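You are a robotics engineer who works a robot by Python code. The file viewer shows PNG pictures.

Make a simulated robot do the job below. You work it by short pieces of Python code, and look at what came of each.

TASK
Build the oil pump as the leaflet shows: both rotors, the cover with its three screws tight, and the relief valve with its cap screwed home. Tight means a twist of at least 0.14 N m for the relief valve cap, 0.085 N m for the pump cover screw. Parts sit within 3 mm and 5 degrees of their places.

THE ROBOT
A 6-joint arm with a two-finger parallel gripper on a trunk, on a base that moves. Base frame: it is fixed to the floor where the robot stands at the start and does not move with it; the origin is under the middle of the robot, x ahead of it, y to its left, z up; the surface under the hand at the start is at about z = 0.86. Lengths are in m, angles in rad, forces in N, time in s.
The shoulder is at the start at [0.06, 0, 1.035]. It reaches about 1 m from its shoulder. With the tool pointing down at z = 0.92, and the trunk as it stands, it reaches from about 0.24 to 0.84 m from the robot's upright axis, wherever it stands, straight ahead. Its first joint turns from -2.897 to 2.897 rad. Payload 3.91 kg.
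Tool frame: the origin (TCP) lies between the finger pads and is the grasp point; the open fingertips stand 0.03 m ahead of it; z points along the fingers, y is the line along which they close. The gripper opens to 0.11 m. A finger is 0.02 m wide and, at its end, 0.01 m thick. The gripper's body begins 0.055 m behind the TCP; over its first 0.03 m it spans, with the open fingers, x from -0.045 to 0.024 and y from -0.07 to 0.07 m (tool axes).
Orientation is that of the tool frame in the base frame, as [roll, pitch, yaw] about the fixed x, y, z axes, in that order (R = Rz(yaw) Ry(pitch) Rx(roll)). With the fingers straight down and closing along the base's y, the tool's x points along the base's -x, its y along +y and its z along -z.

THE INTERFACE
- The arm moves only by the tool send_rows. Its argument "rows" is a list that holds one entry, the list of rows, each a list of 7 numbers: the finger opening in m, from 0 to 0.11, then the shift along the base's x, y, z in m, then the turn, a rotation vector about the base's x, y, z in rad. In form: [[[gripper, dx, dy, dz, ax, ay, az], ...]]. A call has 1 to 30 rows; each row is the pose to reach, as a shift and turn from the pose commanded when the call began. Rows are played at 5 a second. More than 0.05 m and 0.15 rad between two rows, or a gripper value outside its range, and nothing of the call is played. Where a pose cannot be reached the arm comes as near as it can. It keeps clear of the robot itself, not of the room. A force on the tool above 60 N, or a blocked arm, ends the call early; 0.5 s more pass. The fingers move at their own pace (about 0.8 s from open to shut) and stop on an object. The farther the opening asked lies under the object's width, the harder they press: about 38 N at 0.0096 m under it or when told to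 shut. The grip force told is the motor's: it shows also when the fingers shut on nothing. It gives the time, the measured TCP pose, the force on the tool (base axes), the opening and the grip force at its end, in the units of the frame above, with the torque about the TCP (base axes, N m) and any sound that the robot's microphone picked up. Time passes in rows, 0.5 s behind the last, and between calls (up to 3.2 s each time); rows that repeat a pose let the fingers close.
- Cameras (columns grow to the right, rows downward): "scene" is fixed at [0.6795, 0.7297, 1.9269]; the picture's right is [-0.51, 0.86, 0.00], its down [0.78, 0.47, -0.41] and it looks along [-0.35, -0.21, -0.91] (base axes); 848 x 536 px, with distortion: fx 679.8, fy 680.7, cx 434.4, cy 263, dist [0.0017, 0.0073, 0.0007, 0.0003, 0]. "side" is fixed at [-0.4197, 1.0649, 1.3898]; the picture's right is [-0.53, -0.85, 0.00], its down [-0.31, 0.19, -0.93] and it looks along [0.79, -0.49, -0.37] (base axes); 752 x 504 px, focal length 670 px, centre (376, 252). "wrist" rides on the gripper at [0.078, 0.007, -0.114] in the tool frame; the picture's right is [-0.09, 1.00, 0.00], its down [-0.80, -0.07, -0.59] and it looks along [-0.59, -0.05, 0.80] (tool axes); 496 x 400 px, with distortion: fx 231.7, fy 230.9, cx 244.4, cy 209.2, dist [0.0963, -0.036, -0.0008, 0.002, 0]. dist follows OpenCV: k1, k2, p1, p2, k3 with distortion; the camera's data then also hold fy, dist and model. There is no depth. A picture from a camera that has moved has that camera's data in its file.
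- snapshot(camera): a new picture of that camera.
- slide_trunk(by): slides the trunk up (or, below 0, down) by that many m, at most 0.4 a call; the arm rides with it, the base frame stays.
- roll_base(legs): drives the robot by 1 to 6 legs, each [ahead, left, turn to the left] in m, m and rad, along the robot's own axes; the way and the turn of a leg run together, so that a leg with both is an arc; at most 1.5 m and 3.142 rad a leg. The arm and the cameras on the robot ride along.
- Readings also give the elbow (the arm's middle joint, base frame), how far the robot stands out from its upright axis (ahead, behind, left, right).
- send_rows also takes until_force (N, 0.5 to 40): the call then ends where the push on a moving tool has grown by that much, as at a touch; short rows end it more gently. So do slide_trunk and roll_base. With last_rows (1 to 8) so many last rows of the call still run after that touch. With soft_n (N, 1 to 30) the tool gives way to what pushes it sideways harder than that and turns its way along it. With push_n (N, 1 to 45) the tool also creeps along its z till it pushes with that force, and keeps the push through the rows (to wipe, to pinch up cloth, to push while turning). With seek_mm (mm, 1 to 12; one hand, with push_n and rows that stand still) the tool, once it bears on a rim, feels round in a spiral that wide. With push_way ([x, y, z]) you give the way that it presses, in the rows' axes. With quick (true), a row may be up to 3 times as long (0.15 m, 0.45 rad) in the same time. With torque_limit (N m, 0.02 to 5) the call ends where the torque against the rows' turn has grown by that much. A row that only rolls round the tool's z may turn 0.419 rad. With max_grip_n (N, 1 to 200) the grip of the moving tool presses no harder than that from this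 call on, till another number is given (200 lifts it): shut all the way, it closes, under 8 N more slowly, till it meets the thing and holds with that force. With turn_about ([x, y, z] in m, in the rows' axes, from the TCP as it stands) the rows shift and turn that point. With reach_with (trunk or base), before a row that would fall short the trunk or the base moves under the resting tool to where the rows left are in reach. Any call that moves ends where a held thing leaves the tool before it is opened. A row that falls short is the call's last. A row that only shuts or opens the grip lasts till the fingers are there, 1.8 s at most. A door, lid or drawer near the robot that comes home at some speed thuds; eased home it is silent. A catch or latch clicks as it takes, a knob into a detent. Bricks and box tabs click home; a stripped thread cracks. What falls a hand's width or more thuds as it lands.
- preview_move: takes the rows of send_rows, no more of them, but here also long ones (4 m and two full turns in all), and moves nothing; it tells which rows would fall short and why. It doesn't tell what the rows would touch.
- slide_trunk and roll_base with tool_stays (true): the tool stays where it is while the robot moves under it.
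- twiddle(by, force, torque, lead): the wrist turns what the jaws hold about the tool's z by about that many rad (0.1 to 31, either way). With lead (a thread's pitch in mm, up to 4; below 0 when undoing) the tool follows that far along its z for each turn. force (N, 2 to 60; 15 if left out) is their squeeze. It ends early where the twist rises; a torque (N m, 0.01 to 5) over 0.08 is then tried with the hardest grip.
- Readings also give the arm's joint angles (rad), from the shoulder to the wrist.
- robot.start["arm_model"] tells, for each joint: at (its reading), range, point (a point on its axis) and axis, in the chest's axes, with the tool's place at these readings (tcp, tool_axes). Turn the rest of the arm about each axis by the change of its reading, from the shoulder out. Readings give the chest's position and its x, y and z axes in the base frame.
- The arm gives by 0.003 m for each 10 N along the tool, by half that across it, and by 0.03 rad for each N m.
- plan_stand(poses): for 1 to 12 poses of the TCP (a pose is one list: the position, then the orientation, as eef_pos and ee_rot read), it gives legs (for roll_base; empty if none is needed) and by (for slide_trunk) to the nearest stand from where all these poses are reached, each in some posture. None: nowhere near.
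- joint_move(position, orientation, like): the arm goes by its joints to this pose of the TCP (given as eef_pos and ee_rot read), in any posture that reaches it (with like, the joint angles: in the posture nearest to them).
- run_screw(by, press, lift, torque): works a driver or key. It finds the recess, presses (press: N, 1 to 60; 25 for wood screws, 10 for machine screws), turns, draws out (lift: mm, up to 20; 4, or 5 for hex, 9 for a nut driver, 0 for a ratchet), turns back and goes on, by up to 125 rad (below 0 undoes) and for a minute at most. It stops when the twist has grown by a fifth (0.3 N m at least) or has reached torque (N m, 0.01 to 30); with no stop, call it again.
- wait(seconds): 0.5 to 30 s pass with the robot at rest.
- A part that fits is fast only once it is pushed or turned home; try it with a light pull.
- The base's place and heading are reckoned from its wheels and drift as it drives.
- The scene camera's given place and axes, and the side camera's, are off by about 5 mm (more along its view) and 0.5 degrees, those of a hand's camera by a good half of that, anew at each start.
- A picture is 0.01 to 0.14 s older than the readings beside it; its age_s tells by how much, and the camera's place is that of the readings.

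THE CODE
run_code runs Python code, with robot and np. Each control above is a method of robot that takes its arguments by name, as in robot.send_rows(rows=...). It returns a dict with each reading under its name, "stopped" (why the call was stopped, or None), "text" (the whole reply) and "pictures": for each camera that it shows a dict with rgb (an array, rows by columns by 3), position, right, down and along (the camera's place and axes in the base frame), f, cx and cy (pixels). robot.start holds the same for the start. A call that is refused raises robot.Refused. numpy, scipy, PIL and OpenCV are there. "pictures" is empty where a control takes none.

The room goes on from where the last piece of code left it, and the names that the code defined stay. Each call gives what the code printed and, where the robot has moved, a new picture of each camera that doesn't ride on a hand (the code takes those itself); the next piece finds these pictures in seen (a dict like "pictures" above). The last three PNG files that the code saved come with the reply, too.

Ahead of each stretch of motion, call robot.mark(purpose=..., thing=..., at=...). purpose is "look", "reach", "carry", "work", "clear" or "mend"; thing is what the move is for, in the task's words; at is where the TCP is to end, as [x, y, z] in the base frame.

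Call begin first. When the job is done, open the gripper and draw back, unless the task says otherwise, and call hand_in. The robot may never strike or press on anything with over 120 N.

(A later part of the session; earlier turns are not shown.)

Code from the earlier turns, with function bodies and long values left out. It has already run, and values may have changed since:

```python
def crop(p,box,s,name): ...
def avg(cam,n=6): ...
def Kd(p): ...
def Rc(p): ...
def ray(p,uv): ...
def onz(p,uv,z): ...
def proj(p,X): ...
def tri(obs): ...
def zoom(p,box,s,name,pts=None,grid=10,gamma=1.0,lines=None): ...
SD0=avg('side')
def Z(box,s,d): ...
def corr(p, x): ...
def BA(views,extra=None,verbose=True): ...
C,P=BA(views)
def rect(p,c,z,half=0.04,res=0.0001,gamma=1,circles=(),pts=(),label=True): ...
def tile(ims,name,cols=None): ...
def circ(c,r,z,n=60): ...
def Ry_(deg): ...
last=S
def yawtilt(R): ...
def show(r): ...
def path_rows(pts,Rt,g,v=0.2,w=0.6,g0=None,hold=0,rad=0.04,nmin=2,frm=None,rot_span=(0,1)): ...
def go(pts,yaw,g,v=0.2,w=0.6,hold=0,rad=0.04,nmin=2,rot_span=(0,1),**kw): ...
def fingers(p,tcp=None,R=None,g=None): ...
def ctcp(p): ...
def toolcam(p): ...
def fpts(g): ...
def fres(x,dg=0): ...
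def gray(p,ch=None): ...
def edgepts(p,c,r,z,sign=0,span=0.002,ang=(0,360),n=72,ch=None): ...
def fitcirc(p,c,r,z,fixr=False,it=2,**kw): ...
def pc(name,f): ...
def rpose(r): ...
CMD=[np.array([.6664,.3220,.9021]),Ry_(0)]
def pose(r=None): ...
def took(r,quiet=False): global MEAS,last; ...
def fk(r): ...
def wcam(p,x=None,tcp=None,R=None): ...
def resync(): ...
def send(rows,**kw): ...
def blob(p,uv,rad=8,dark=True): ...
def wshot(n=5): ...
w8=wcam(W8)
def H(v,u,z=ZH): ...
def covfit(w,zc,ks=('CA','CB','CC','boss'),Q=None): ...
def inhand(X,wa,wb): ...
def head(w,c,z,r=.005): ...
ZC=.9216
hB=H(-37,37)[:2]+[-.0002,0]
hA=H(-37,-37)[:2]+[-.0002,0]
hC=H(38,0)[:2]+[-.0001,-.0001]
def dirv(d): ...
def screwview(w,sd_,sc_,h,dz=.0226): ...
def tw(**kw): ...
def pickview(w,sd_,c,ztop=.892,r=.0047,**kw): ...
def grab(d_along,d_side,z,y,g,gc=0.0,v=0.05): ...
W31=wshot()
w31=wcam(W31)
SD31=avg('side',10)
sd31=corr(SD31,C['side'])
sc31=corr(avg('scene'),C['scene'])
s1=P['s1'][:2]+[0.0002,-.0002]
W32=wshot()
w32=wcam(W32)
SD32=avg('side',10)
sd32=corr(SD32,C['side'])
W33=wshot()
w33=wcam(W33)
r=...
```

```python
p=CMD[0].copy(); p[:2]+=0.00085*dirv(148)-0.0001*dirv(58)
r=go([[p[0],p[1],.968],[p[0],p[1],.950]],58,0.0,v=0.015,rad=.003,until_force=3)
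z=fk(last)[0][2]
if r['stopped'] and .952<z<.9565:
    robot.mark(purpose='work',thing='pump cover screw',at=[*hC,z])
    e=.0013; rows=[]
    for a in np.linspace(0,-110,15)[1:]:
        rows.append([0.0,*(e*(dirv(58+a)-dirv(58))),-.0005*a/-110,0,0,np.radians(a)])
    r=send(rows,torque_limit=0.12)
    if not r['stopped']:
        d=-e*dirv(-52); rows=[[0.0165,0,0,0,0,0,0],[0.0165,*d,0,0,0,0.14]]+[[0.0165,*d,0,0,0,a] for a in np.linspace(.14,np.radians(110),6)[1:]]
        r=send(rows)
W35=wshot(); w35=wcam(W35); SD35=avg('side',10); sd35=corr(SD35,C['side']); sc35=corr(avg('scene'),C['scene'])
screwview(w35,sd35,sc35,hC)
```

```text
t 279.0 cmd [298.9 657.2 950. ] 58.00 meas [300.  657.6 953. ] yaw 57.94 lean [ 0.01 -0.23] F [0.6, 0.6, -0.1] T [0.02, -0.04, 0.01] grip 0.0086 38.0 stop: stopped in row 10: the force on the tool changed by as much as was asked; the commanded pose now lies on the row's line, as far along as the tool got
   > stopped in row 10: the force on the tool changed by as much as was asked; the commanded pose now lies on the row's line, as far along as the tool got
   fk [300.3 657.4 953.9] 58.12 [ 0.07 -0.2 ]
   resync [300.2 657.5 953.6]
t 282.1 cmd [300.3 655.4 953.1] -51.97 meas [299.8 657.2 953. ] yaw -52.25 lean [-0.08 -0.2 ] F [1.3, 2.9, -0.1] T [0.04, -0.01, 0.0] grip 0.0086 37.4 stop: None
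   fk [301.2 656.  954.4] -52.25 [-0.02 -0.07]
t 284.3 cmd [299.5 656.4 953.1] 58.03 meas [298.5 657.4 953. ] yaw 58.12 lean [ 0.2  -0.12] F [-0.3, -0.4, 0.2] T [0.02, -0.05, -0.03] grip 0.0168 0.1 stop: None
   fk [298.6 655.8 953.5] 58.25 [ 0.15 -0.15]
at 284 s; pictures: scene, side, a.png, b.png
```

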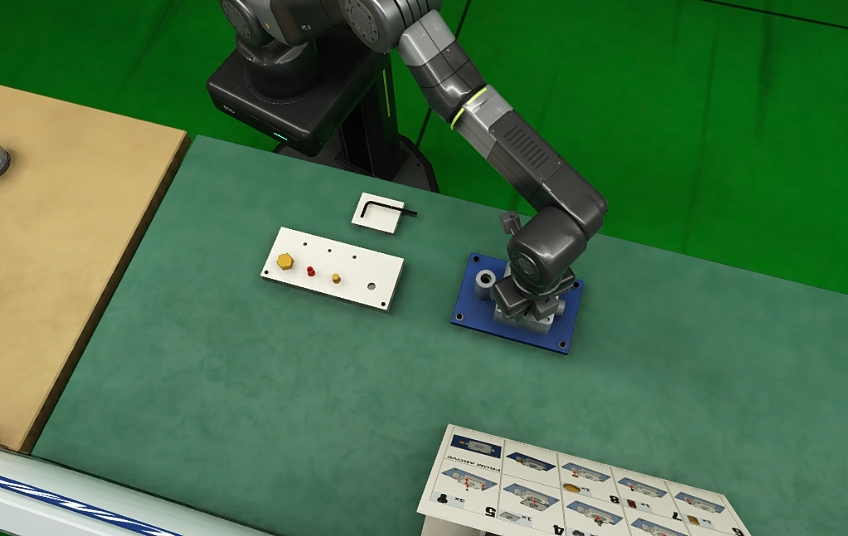

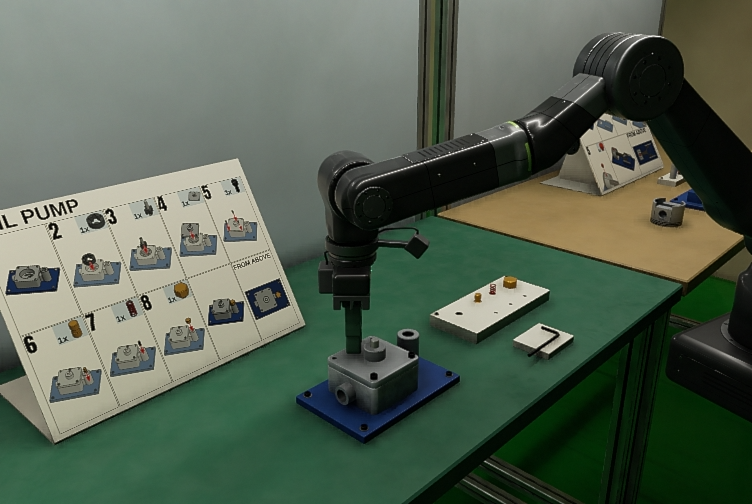

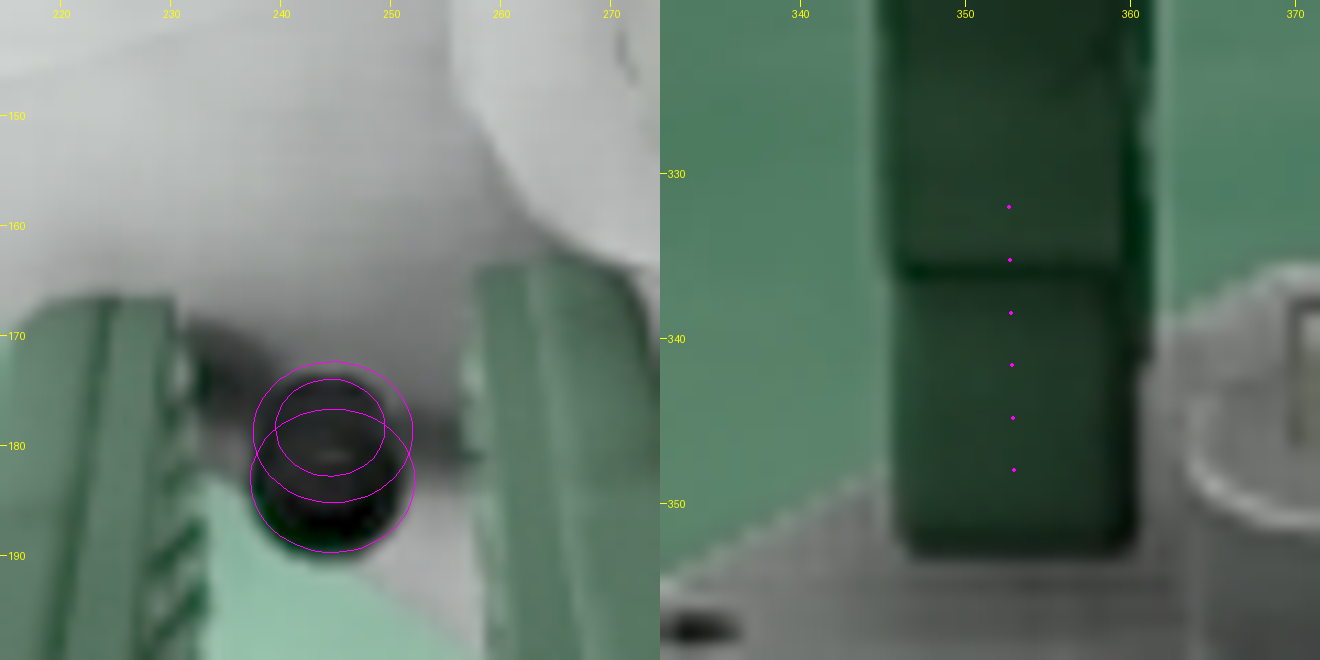

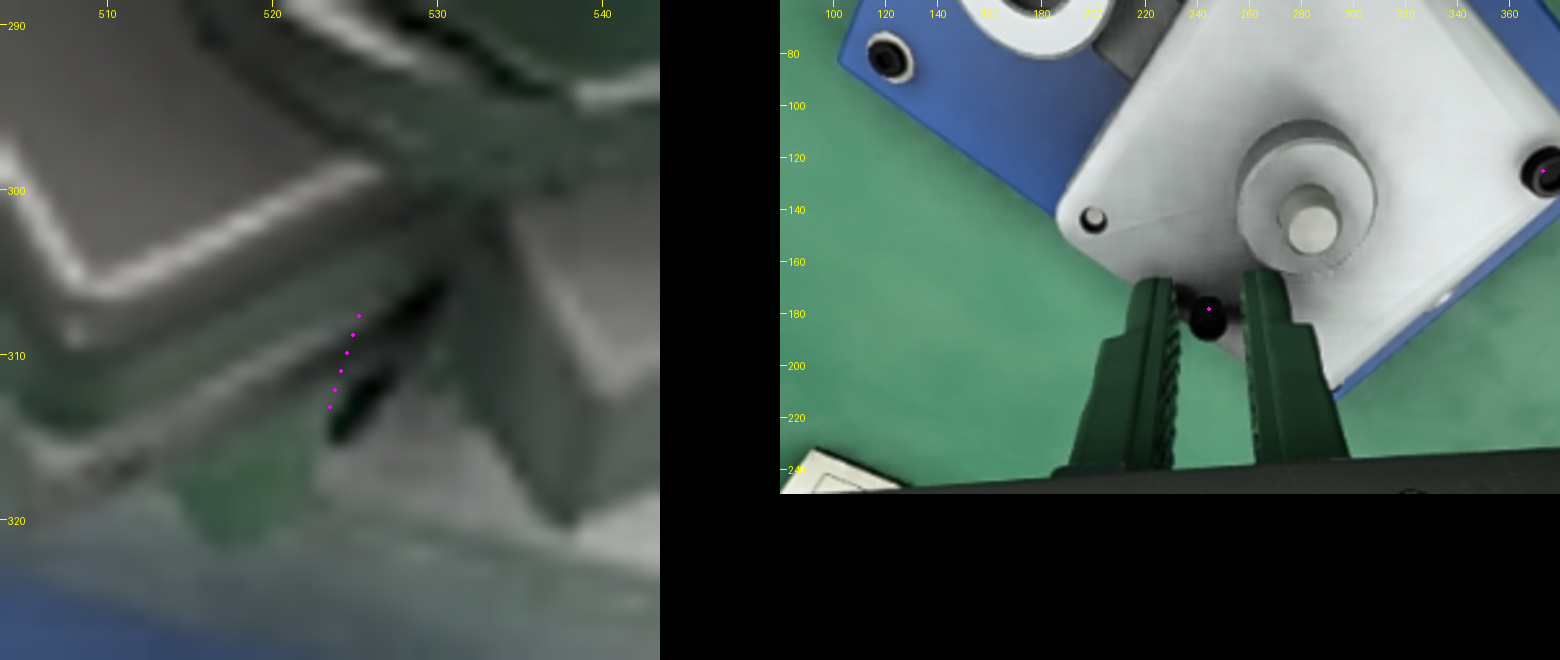

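```python
r=tw(by=30,lead=0.5,force=15,torque=0.12)
if not r['stopped']:
    r=tw(by=12,lead=0.5,force=15,torque=0.12)
W36=wshot(); w36=wcam(W36); SD36=avg('side',10); sd36=corr(SD36,C['side']); sc36=corr(avg('scene'),C['scene'])
screwview(w36,sd36,sc36,hC)
zoom(SD0,(15,270,215,415),7,'c.png',grid=0)
```

```text
t 349.6 cmd [299.5 656.4 953.1] 58.03 meas [298.8 657.8 952.2] yaw 167.34 lean [ 0.02 -0.04] F [-1.5, -0.6, 1.1] T [0.02, 0.0, -0.02] grip 0.0169 0.1 stop: None
   > mean force: [0.47, -0.11, -0.56]
   > fingers rolled: 14.853
   > strokes: 14
   fk [299.7 656.6 953.7] 167.36 [0.01 0.  ] [-1.314, 1.07, 0.0, 0.716, 0.0, 1.354, -1.607]
t 392.6 cmd [299.4 657.  953.2] 167.35 meas [298.4 657.2 952.2] yaw 119.34 lean [ 0.33 -0.  ] F [-0.5, 0.6, -0.5] T [0.01, 0.0, 0.01] grip 0.0159 0.2 stop: the twist at the wrist rose to the torque asked for
   > mean force: [0.34, 0.48, 0.0]
   > fingers rolled: 8.081
   > strokes: 10
   > stopped: the twist at the wrist rose to the torque asked for
   fk [299.2 656.6 953. ] 119.35 [ 0.28 -0.07] [-1.316, 1.07, 0.0, 0.719, -0.005, 1.351, -0.766]
at 393 s; pictures: scene, side, a.png, b.png, c.png
```

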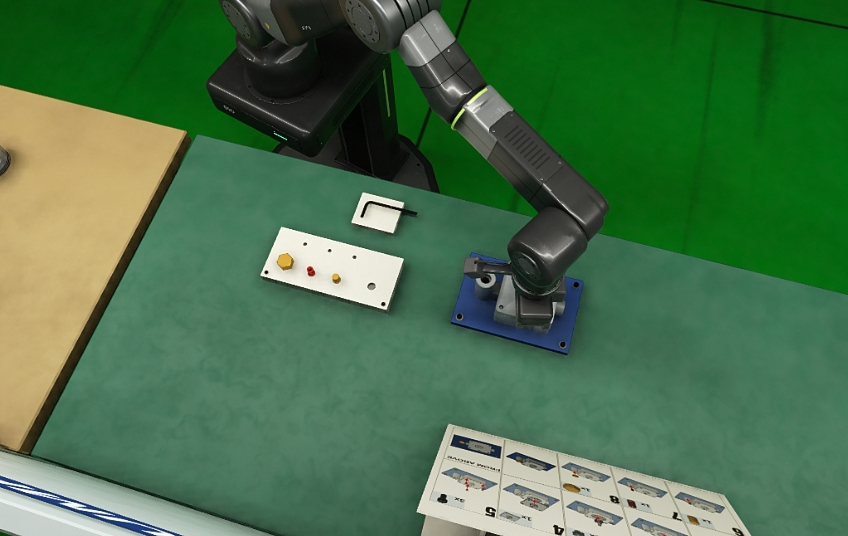

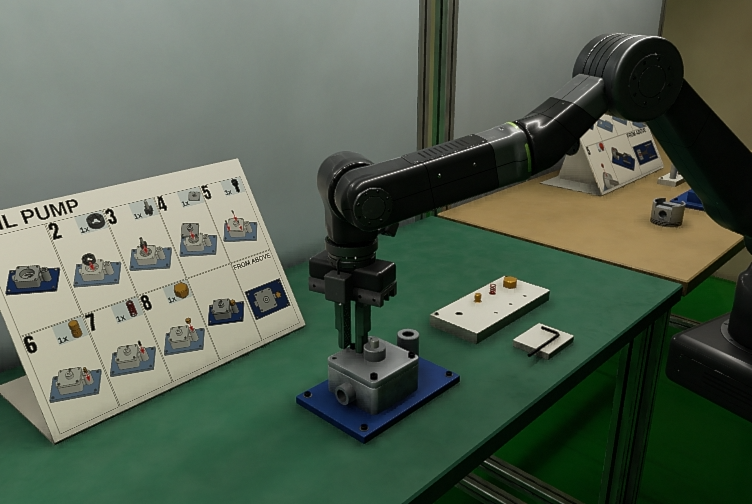

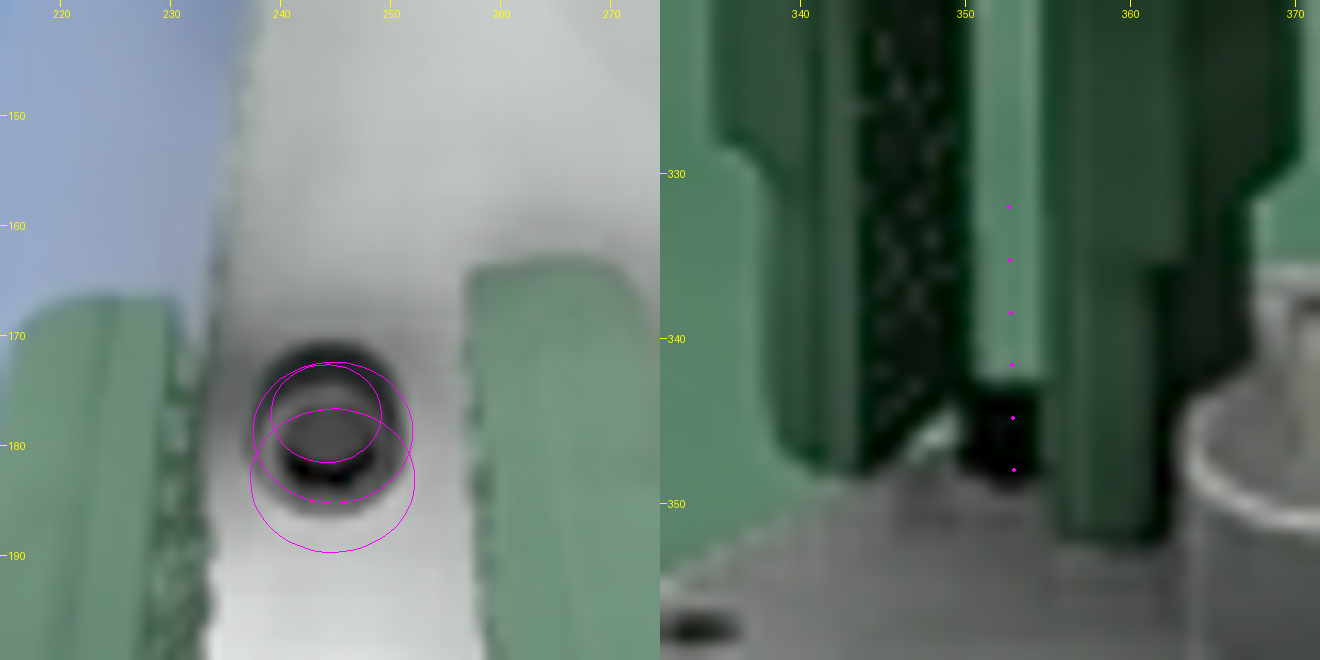

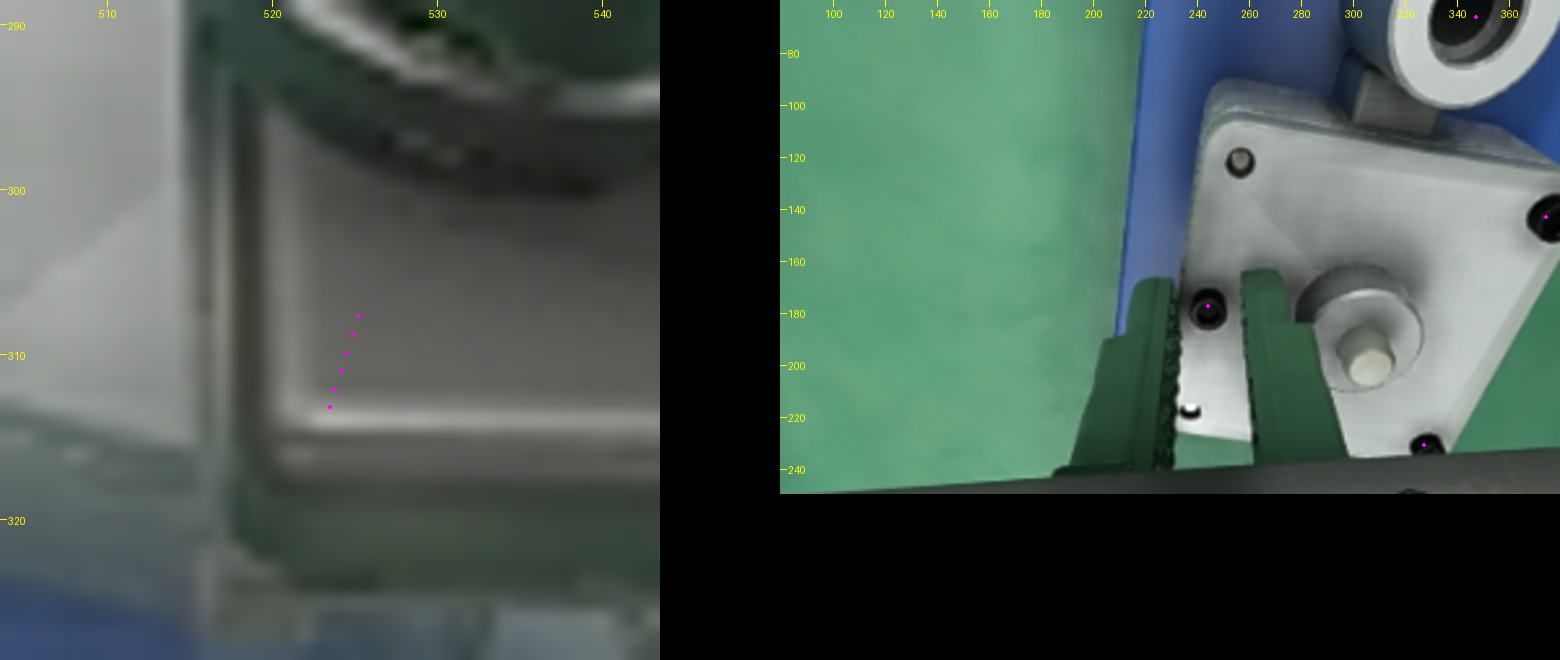

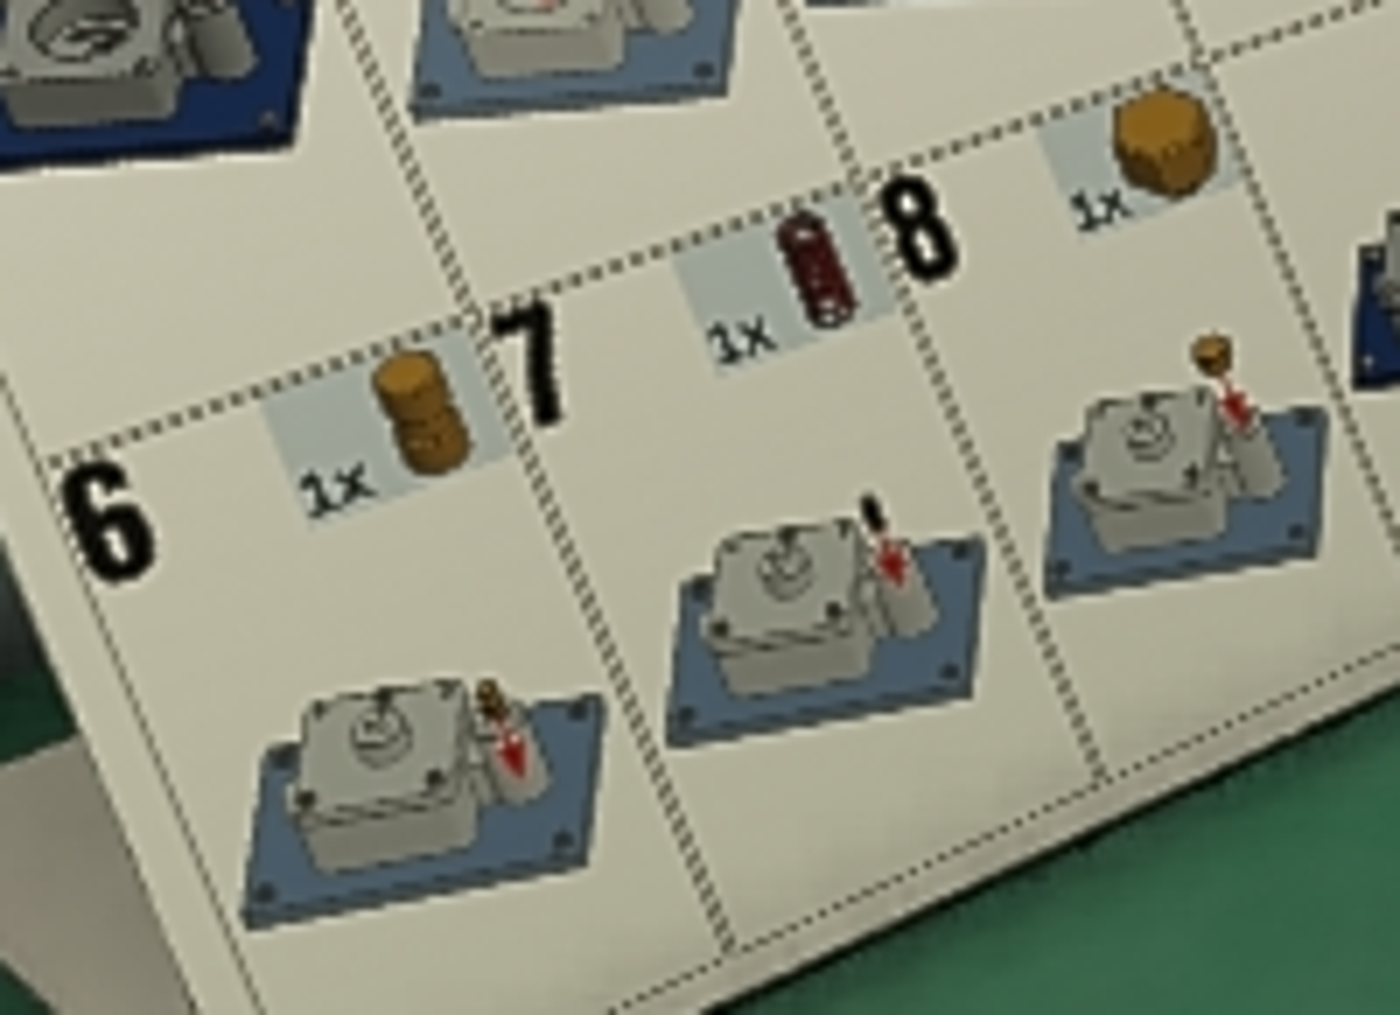

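```python
rows=[[0.0,0,0,0,0,0,0]]*2+[[0.0,0,0,0,0,0,-0.01*k] for k in range(1,25)]
r=send(rows,torque_limit=0.12)
W37=wshot(); w37=wcam(W37)
zoom(w37,(205,145,285,205),10,'c.png',gamma=.5)
```

```text
t 395.7 cmd [299.  656.8 952.7] 105.60 meas [299.4 657.4 952.7] yaw 116.61 lean [ 0.23 -0.13] F [0.2, 1.4, 0.7] T [0.06, -0.02, 0.0] grip 0.0082 37.8 stop: stopped in row 8: the torque grew by the amount asked; the commanded pose is now the measured one
   > stopped in row 8: the torque grew by the amount asked; the commanded pose is now the measured one
   fk [299.  657.1 953.4] 116.75 [ 0.17 -0.05]
   resync [299.1 657.2 953.1]
at 396 s; pictures: scene, side, c.png
```

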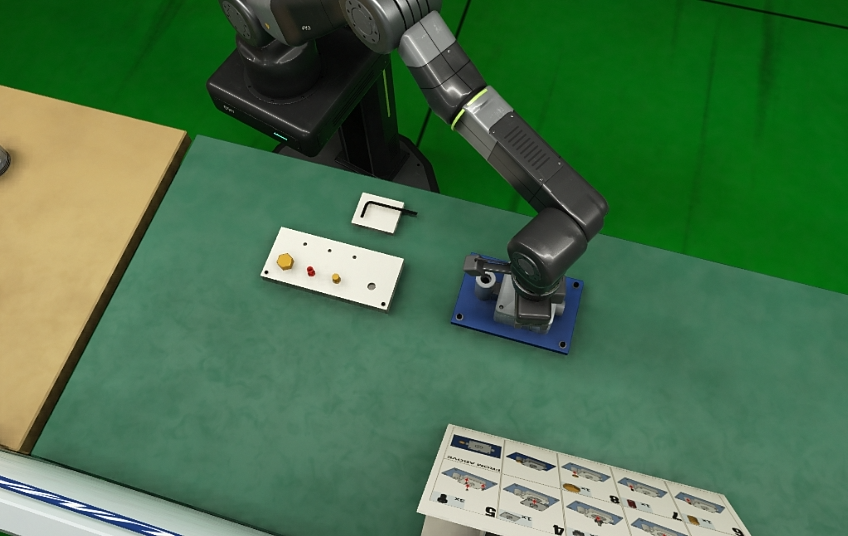

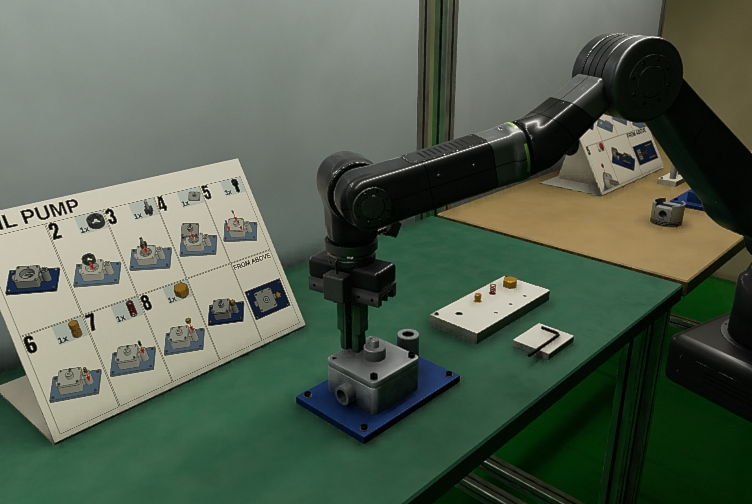

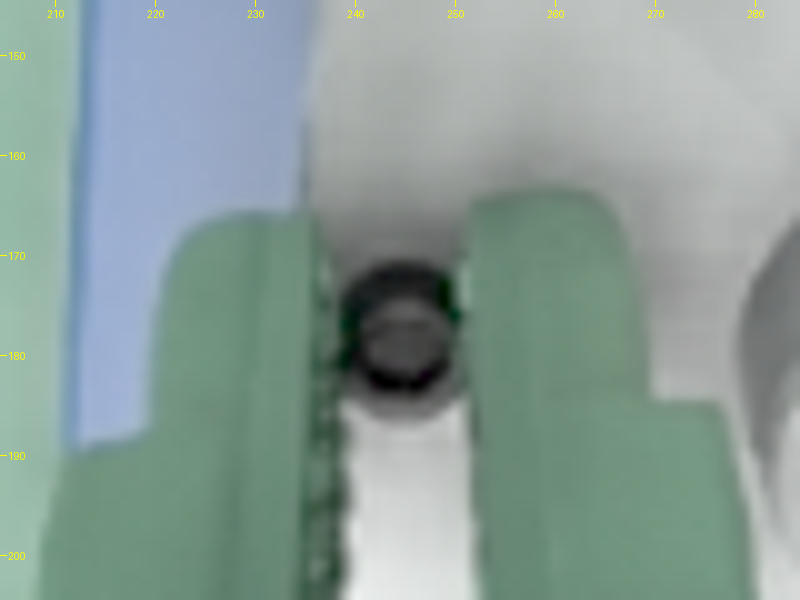

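```python
robot.mark(purpose='clear',thing='pump cover screw',at=[*CMD[0][:2],.995])
r=send([[0.017,0,0,0,0,0,0]])
pl=P['plunger'][:2]
robot.mark(purpose='reach',thing='relief valve plunger',at=[*pl,0.9155])
rows=path_rows([[*CMD[0][:2],.995],[*pl,.965],[*pl,.934]],Ry_(58),0.024,v=0.22,w=.7,rad=.025,rot_span=(.08,.98))
for q in rows[:3]: q[0]=0.017
r=send(rows)
W38=wshot(); w38=wcam(W38); SD38=avg('side',10); sd38=corr(SD38,C['side'])
f=pickview(w38,sd38,pl,ztop=.8928,r=.0055,ch=[0,0,1])
tw0=H(0,-72.3)[:2]
tile([rect(w,tw0,z,.014,res=.00006,gamma=.5,circles=[(*tw0,.0062),(*tw0,.0082)]) for w in(w31,w8) for z in(.925,.922,.919)],'b.png',cols=3)
zoom(sd38,(320,320,430,400),11,'c.png',gamma=.7,pts=proj(sd38,[[*h,ZC+z] for h in(hA,hB,hC) for z in(0,.006)]))
```

```text
t 396.6 cmd [299.1 657.2 953.1] 116.68 meas [299.3 657.  952.8] yaw 116.61 lean [ 0.23 -0.16] F [-0.2, -0.2, -0.9] T [0.02, -0.02, 0.0] grip 0.017 0.1 stop: None
   > mean force: [0.15, 0.6, -0.01]
   fk [298.8 656.7 953.5] 116.75 [ 0.16 -0.09]
t 399.4 cmd [389.7 354.9 934. ] 58.00 meas [390.1 355.3 933. ] yaw 58.35 lean [-0.04 -0.06] F [0.2, -0.1, -0.6] T [0.02, 0.01, 0.02] grip 0.0243 0.0 stop: None
   fk [390.5 354.2 933.2] 58.46 [ 0.02 -0.09]
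top [390.41 354.59 892.8 ] r 6.08 res 0.05 72
offset [ -0.13   0.44 -14.39] along/side [0.31 0.34]
at 399 s; pictures: scene, side, a.png, b.png, c.png
```

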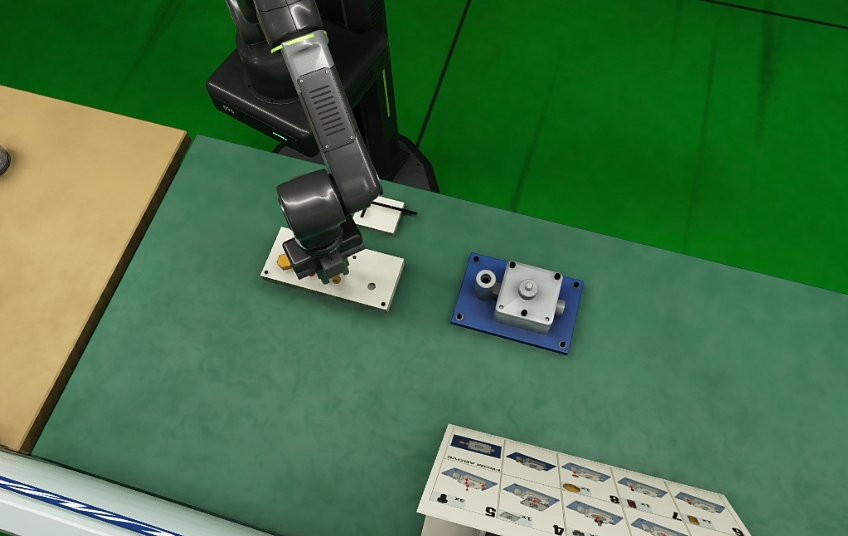

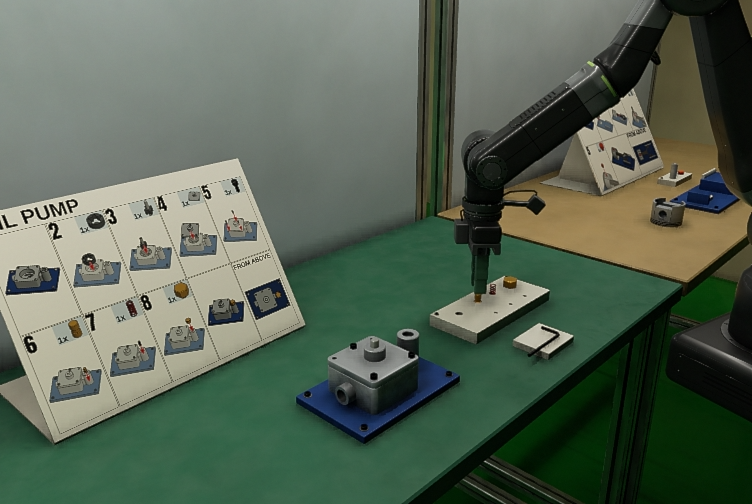

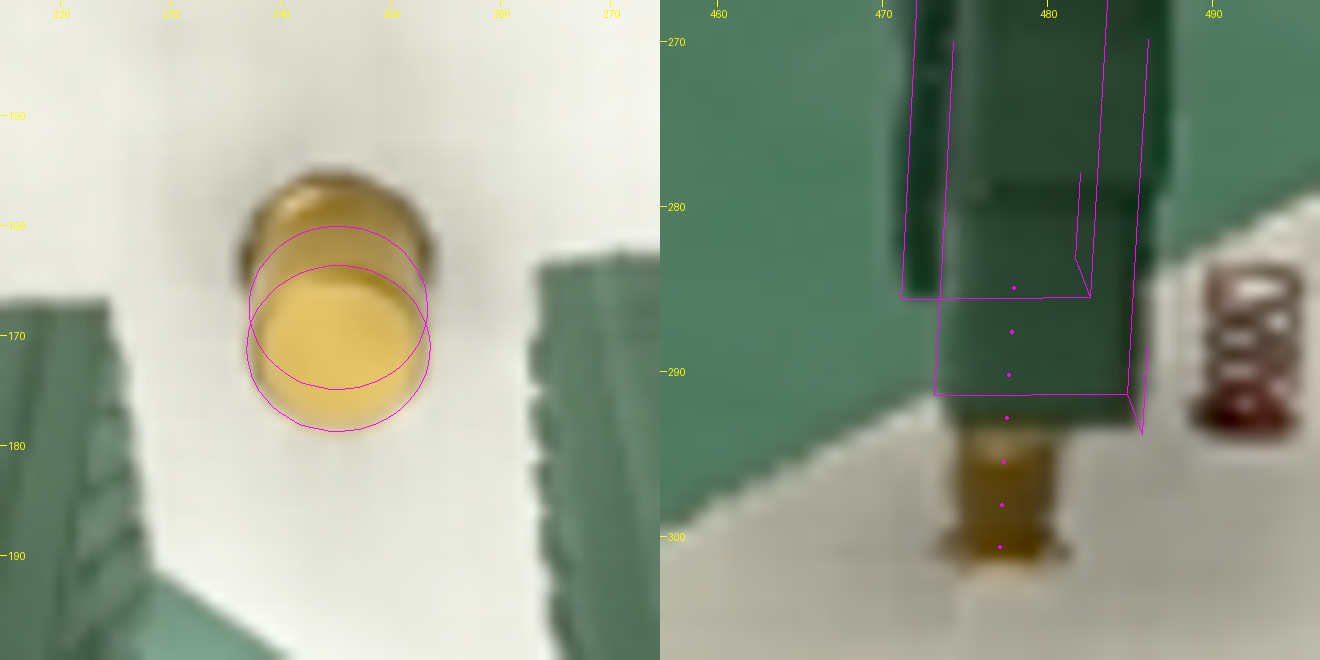

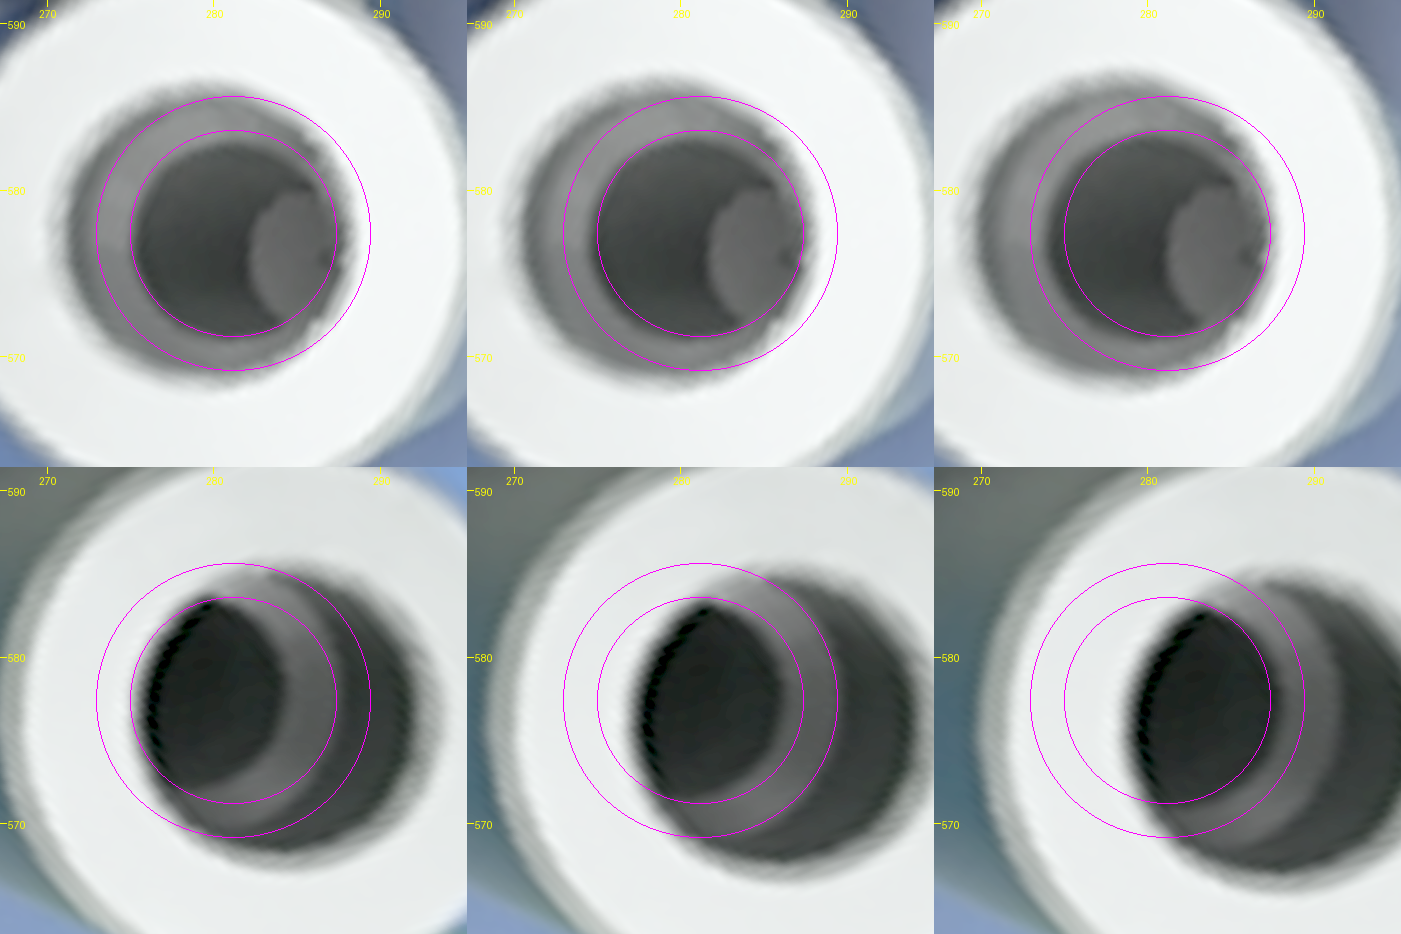

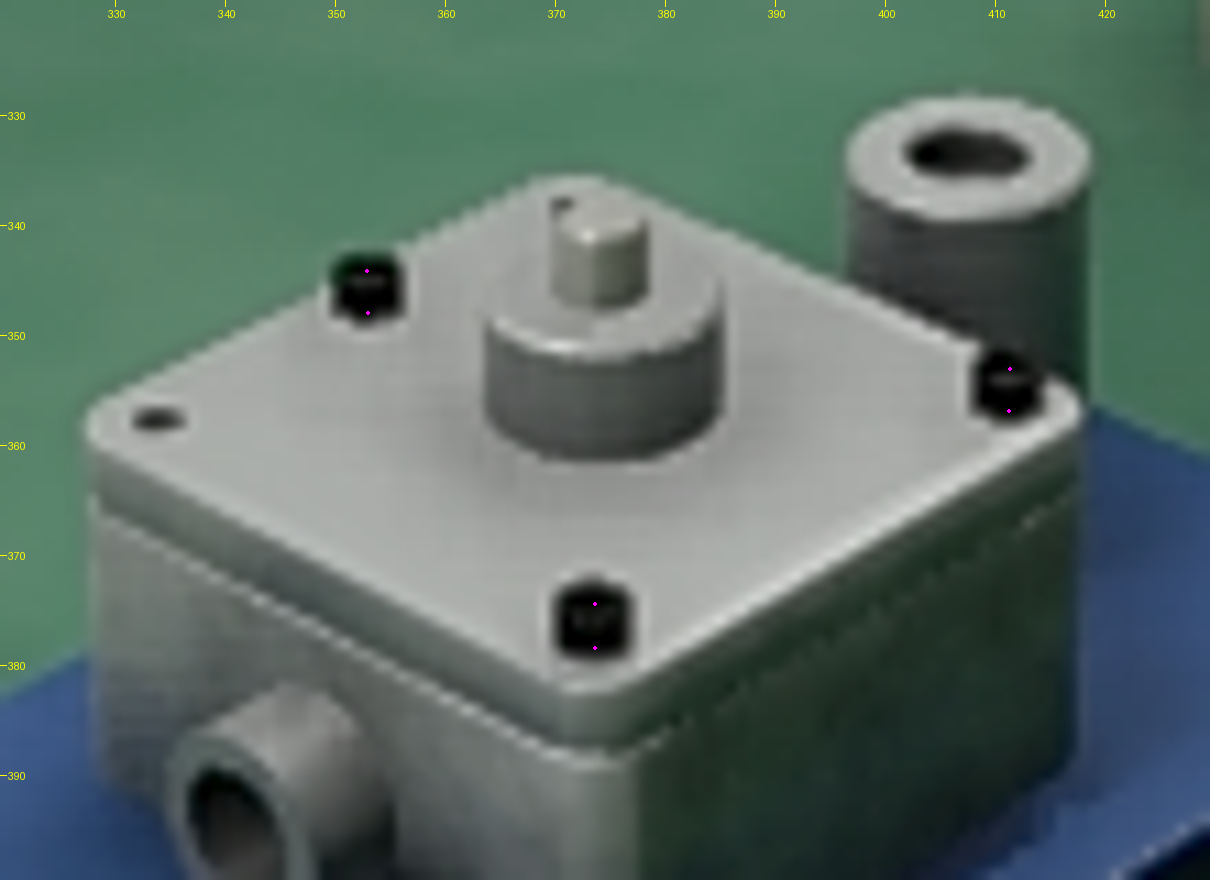

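```python
CMD[1]=Ry_(58.4)
r=grab(.15,.3,.9153,58,.024)
W39=wshot(); w39=wcam(W39)
zoom(w39,(205,145,285,205),10,'c.png',gamma=.6,lines=head(w39,w39['tcp'],.8928,.0058))
def towerview(w,sd_,dz,rr):
    T=w['tcp']+w['R']@[0,0,dz]
    f=fitcirc(w,tw0,.0087,.930,sign=1,it=3,ang=(yawtilt(w['R'])[0]+80,yawtilt(w['R'])[0]+280)); pc('tower',f)
    y=yawtilt(w['R'])[0]; tip=w['tcp']+w['R']@[0,0,.04]; d=f[0]-tip; print('along/side',np.round([d[:2]@dirv(y)*1e3,d[:2]@dirv(y+90)*1e3],2))
    a=zoom(w,(210,135,280,205),10,None,gamma=.6,lines=[proj(w,circ(T,rr,T[2])),proj(w,circ(f[0],f[1],.93))])
    u,v=proj(sd_,[*tw0,.94])[0].astype(int)
    b=zoom(sd_,(u-20,v-22,u+20,v+18),17.5,None,gamma=.7,pts=proj(sd_,[[*tw0,.93+z] for z in np.arange(0,.035,.005)]))
    tile([a,b],'a.png')
if 0.009<r['grip_width']<0.013:
    p=CMD[0].copy(); t=tw0
    robot.mark(purpose='carry',thing='relief valve plunger',at=[*t,0.961])
    r=go([[p[0],p[1],.975],[*t,1.008],[*t,.982]],58,0.0,v=0.16,rad=.028)
    W40=wshot(); w40=wcam(W40); SD40=avg('side',10); sd40=corr(SD40,C['side'])
    towerview(w40,sd40,w39['tcp'][2]-.8928,.0058)
```

```text
t 400.8 cmd [389.5 355.2 916.1] 58.00 meas [389.8 355.2 915.8] yaw 57.83 lean [-0.09 -0.35] F [-0.6, 1.0, 0.1] T [0.03, -0.04, 0.03] grip 0.0107 38.0 stop: None
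   > mean force: [-0.21, 0.0, 0.28]
   fk [389.9 354.7 916.2] 57.93 [-0.04 -0.26]
t 404.0 cmd [281.2 577.4 982. ] 58.00 meas [280.3 577.8 981.1] yaw 57.83 lean [-0.07 -0.38] F [0.2, 0.7, -0.7] T [-0.02, 0.0, -0.01] grip 0.0107 38.5 stop: None
   fk [282.1 577.4 982.7] 57.93 [-0.06 -0.26]
tower [281.43 577.77 930.  ] r 8.70 res 0.08 72
along/side [0.13 0.79]
at 404 s; pictures: scene, side, c.png, a.png
```

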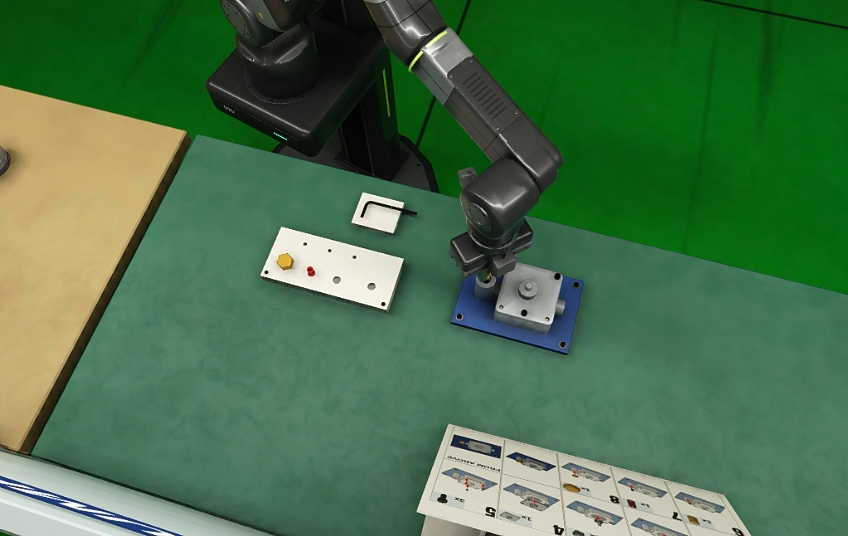

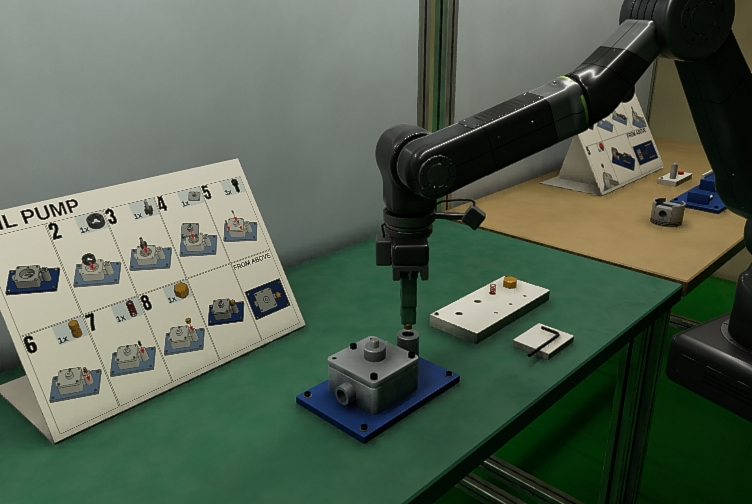

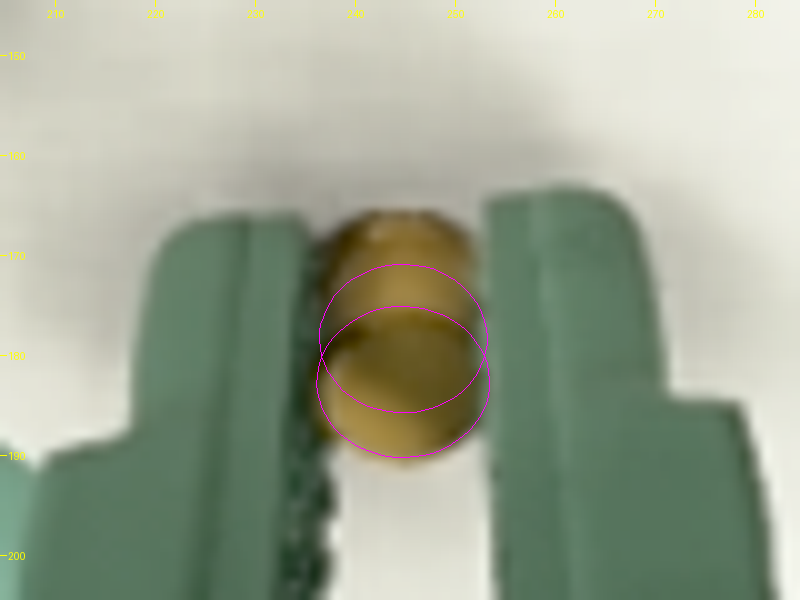

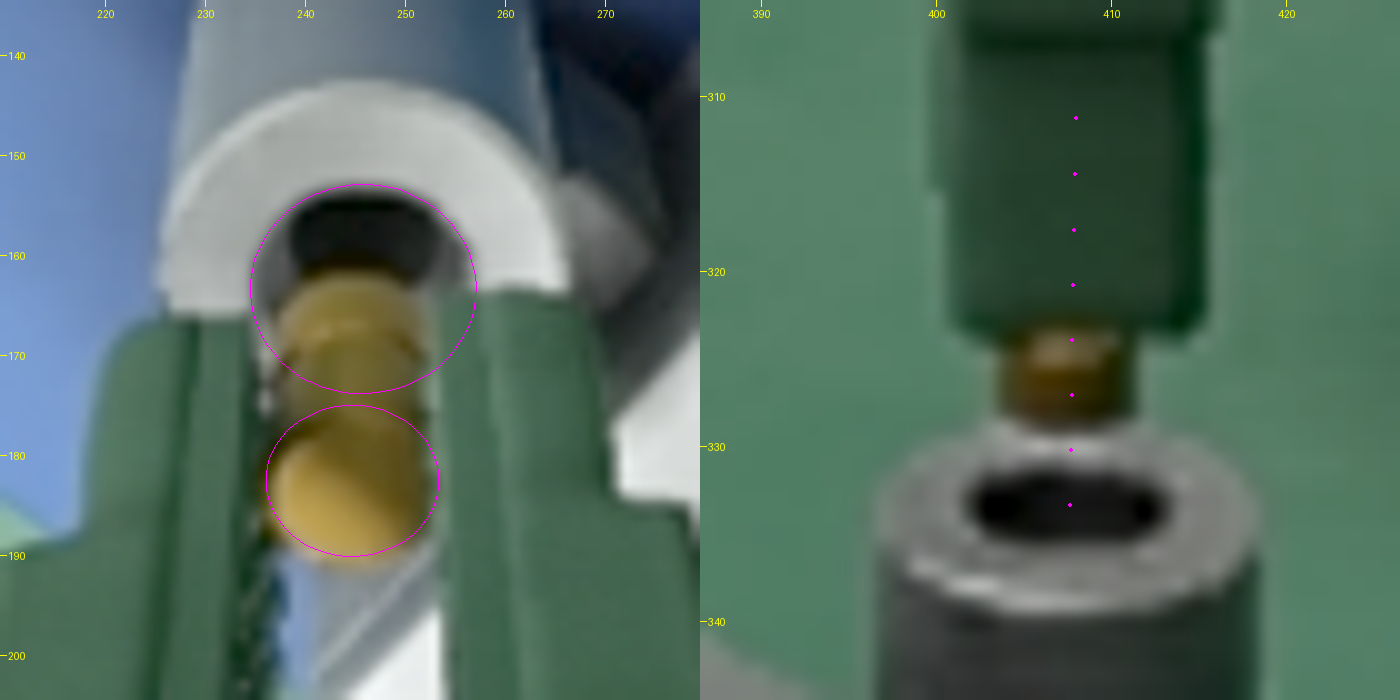

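```python
p=CMD[0].copy(); p[:2]+=0.00075*dirv(148)-0.0002*dirv(58)
r=go([[p[0],p[1],.977],[p[0],p[1],.9597]],58,0.0,v=0.015,rad=.003,until_force=3)
W41=wshot(); w41=wcam(W41); SD41=avg('side',10); sd41=corr(SD41,C['side'])
towerview(w41,sd41,w39['tcp'][2]-.8928,.0058)
```

```text
t 406.2 cmd [280.4 577.6 959.7] 58.00 meas [280.2 577.3 960.6] yaw 57.87 lean [ 0.03 -0.13] F [0.2, 0.9, 1.6] T [0.04, -0.04, -0.03] grip 0.0107 37.9 stop: None
   fk [280.9 577.6 961.2] 57.93 [-0.02 -0.08]
tower [280.18 578.16 930.  ] r 8.86 res 0.20 70
along/side [0.12 0.9 ]
at 406 s; pictures: scene, side, a.png
```

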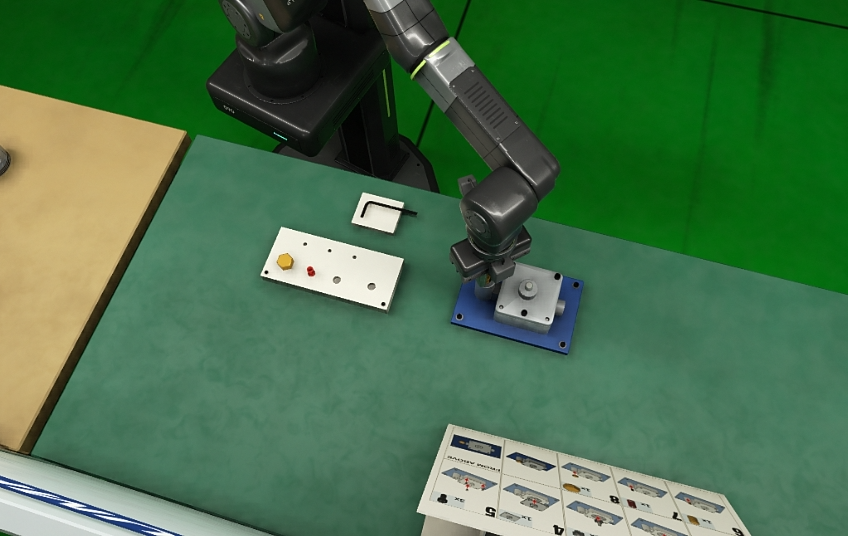

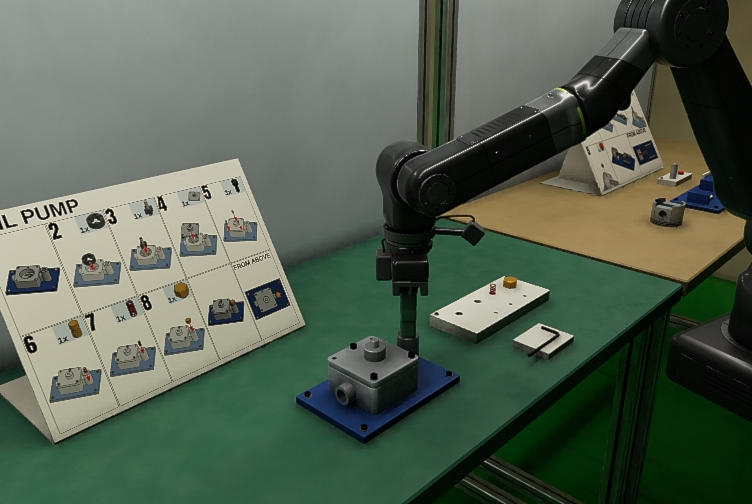

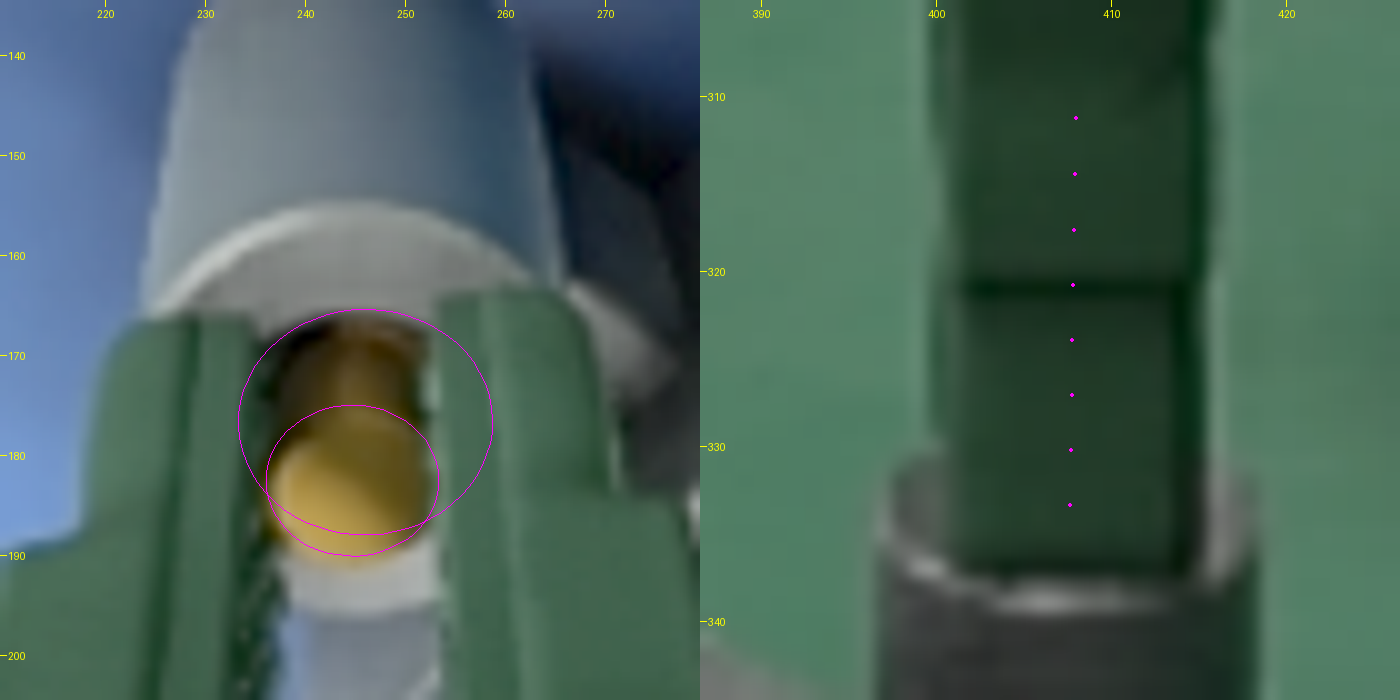

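```python
robot.mark(purpose='clear',thing='relief valve plunger',at=list(CMD[0]))
r=send([[0.022,0,0,0,0,0,0]])
W42=wshot(); w42=wcam(W42); SC42=avg('scene',10); sc42=corr(SC42,C['scene'])
tile([zoom(w42,(210,135,280,205),10,None,gamma=.45),zoom(sc42,(465,260,505,300),17.5,None,gamma=.5)],'a.png')
```

```text
t 407.0 cmd [280.4 577.6 959.7] 58.00 meas [280.4 577.2 960.5] yaw 57.87 lean [-0.02 -0.22] F [-0.1, -2.8, 4.0] T [-0.03, 0.02, 0.01] grip 0.0223 0.1 stop: None
   > mean force: [0.42, 0.43, 2.25]
   fk [280.6 577.  961.5] 57.93 [-0.04 -0.18]
at 407 s; pictures: scene, side, a.png
```

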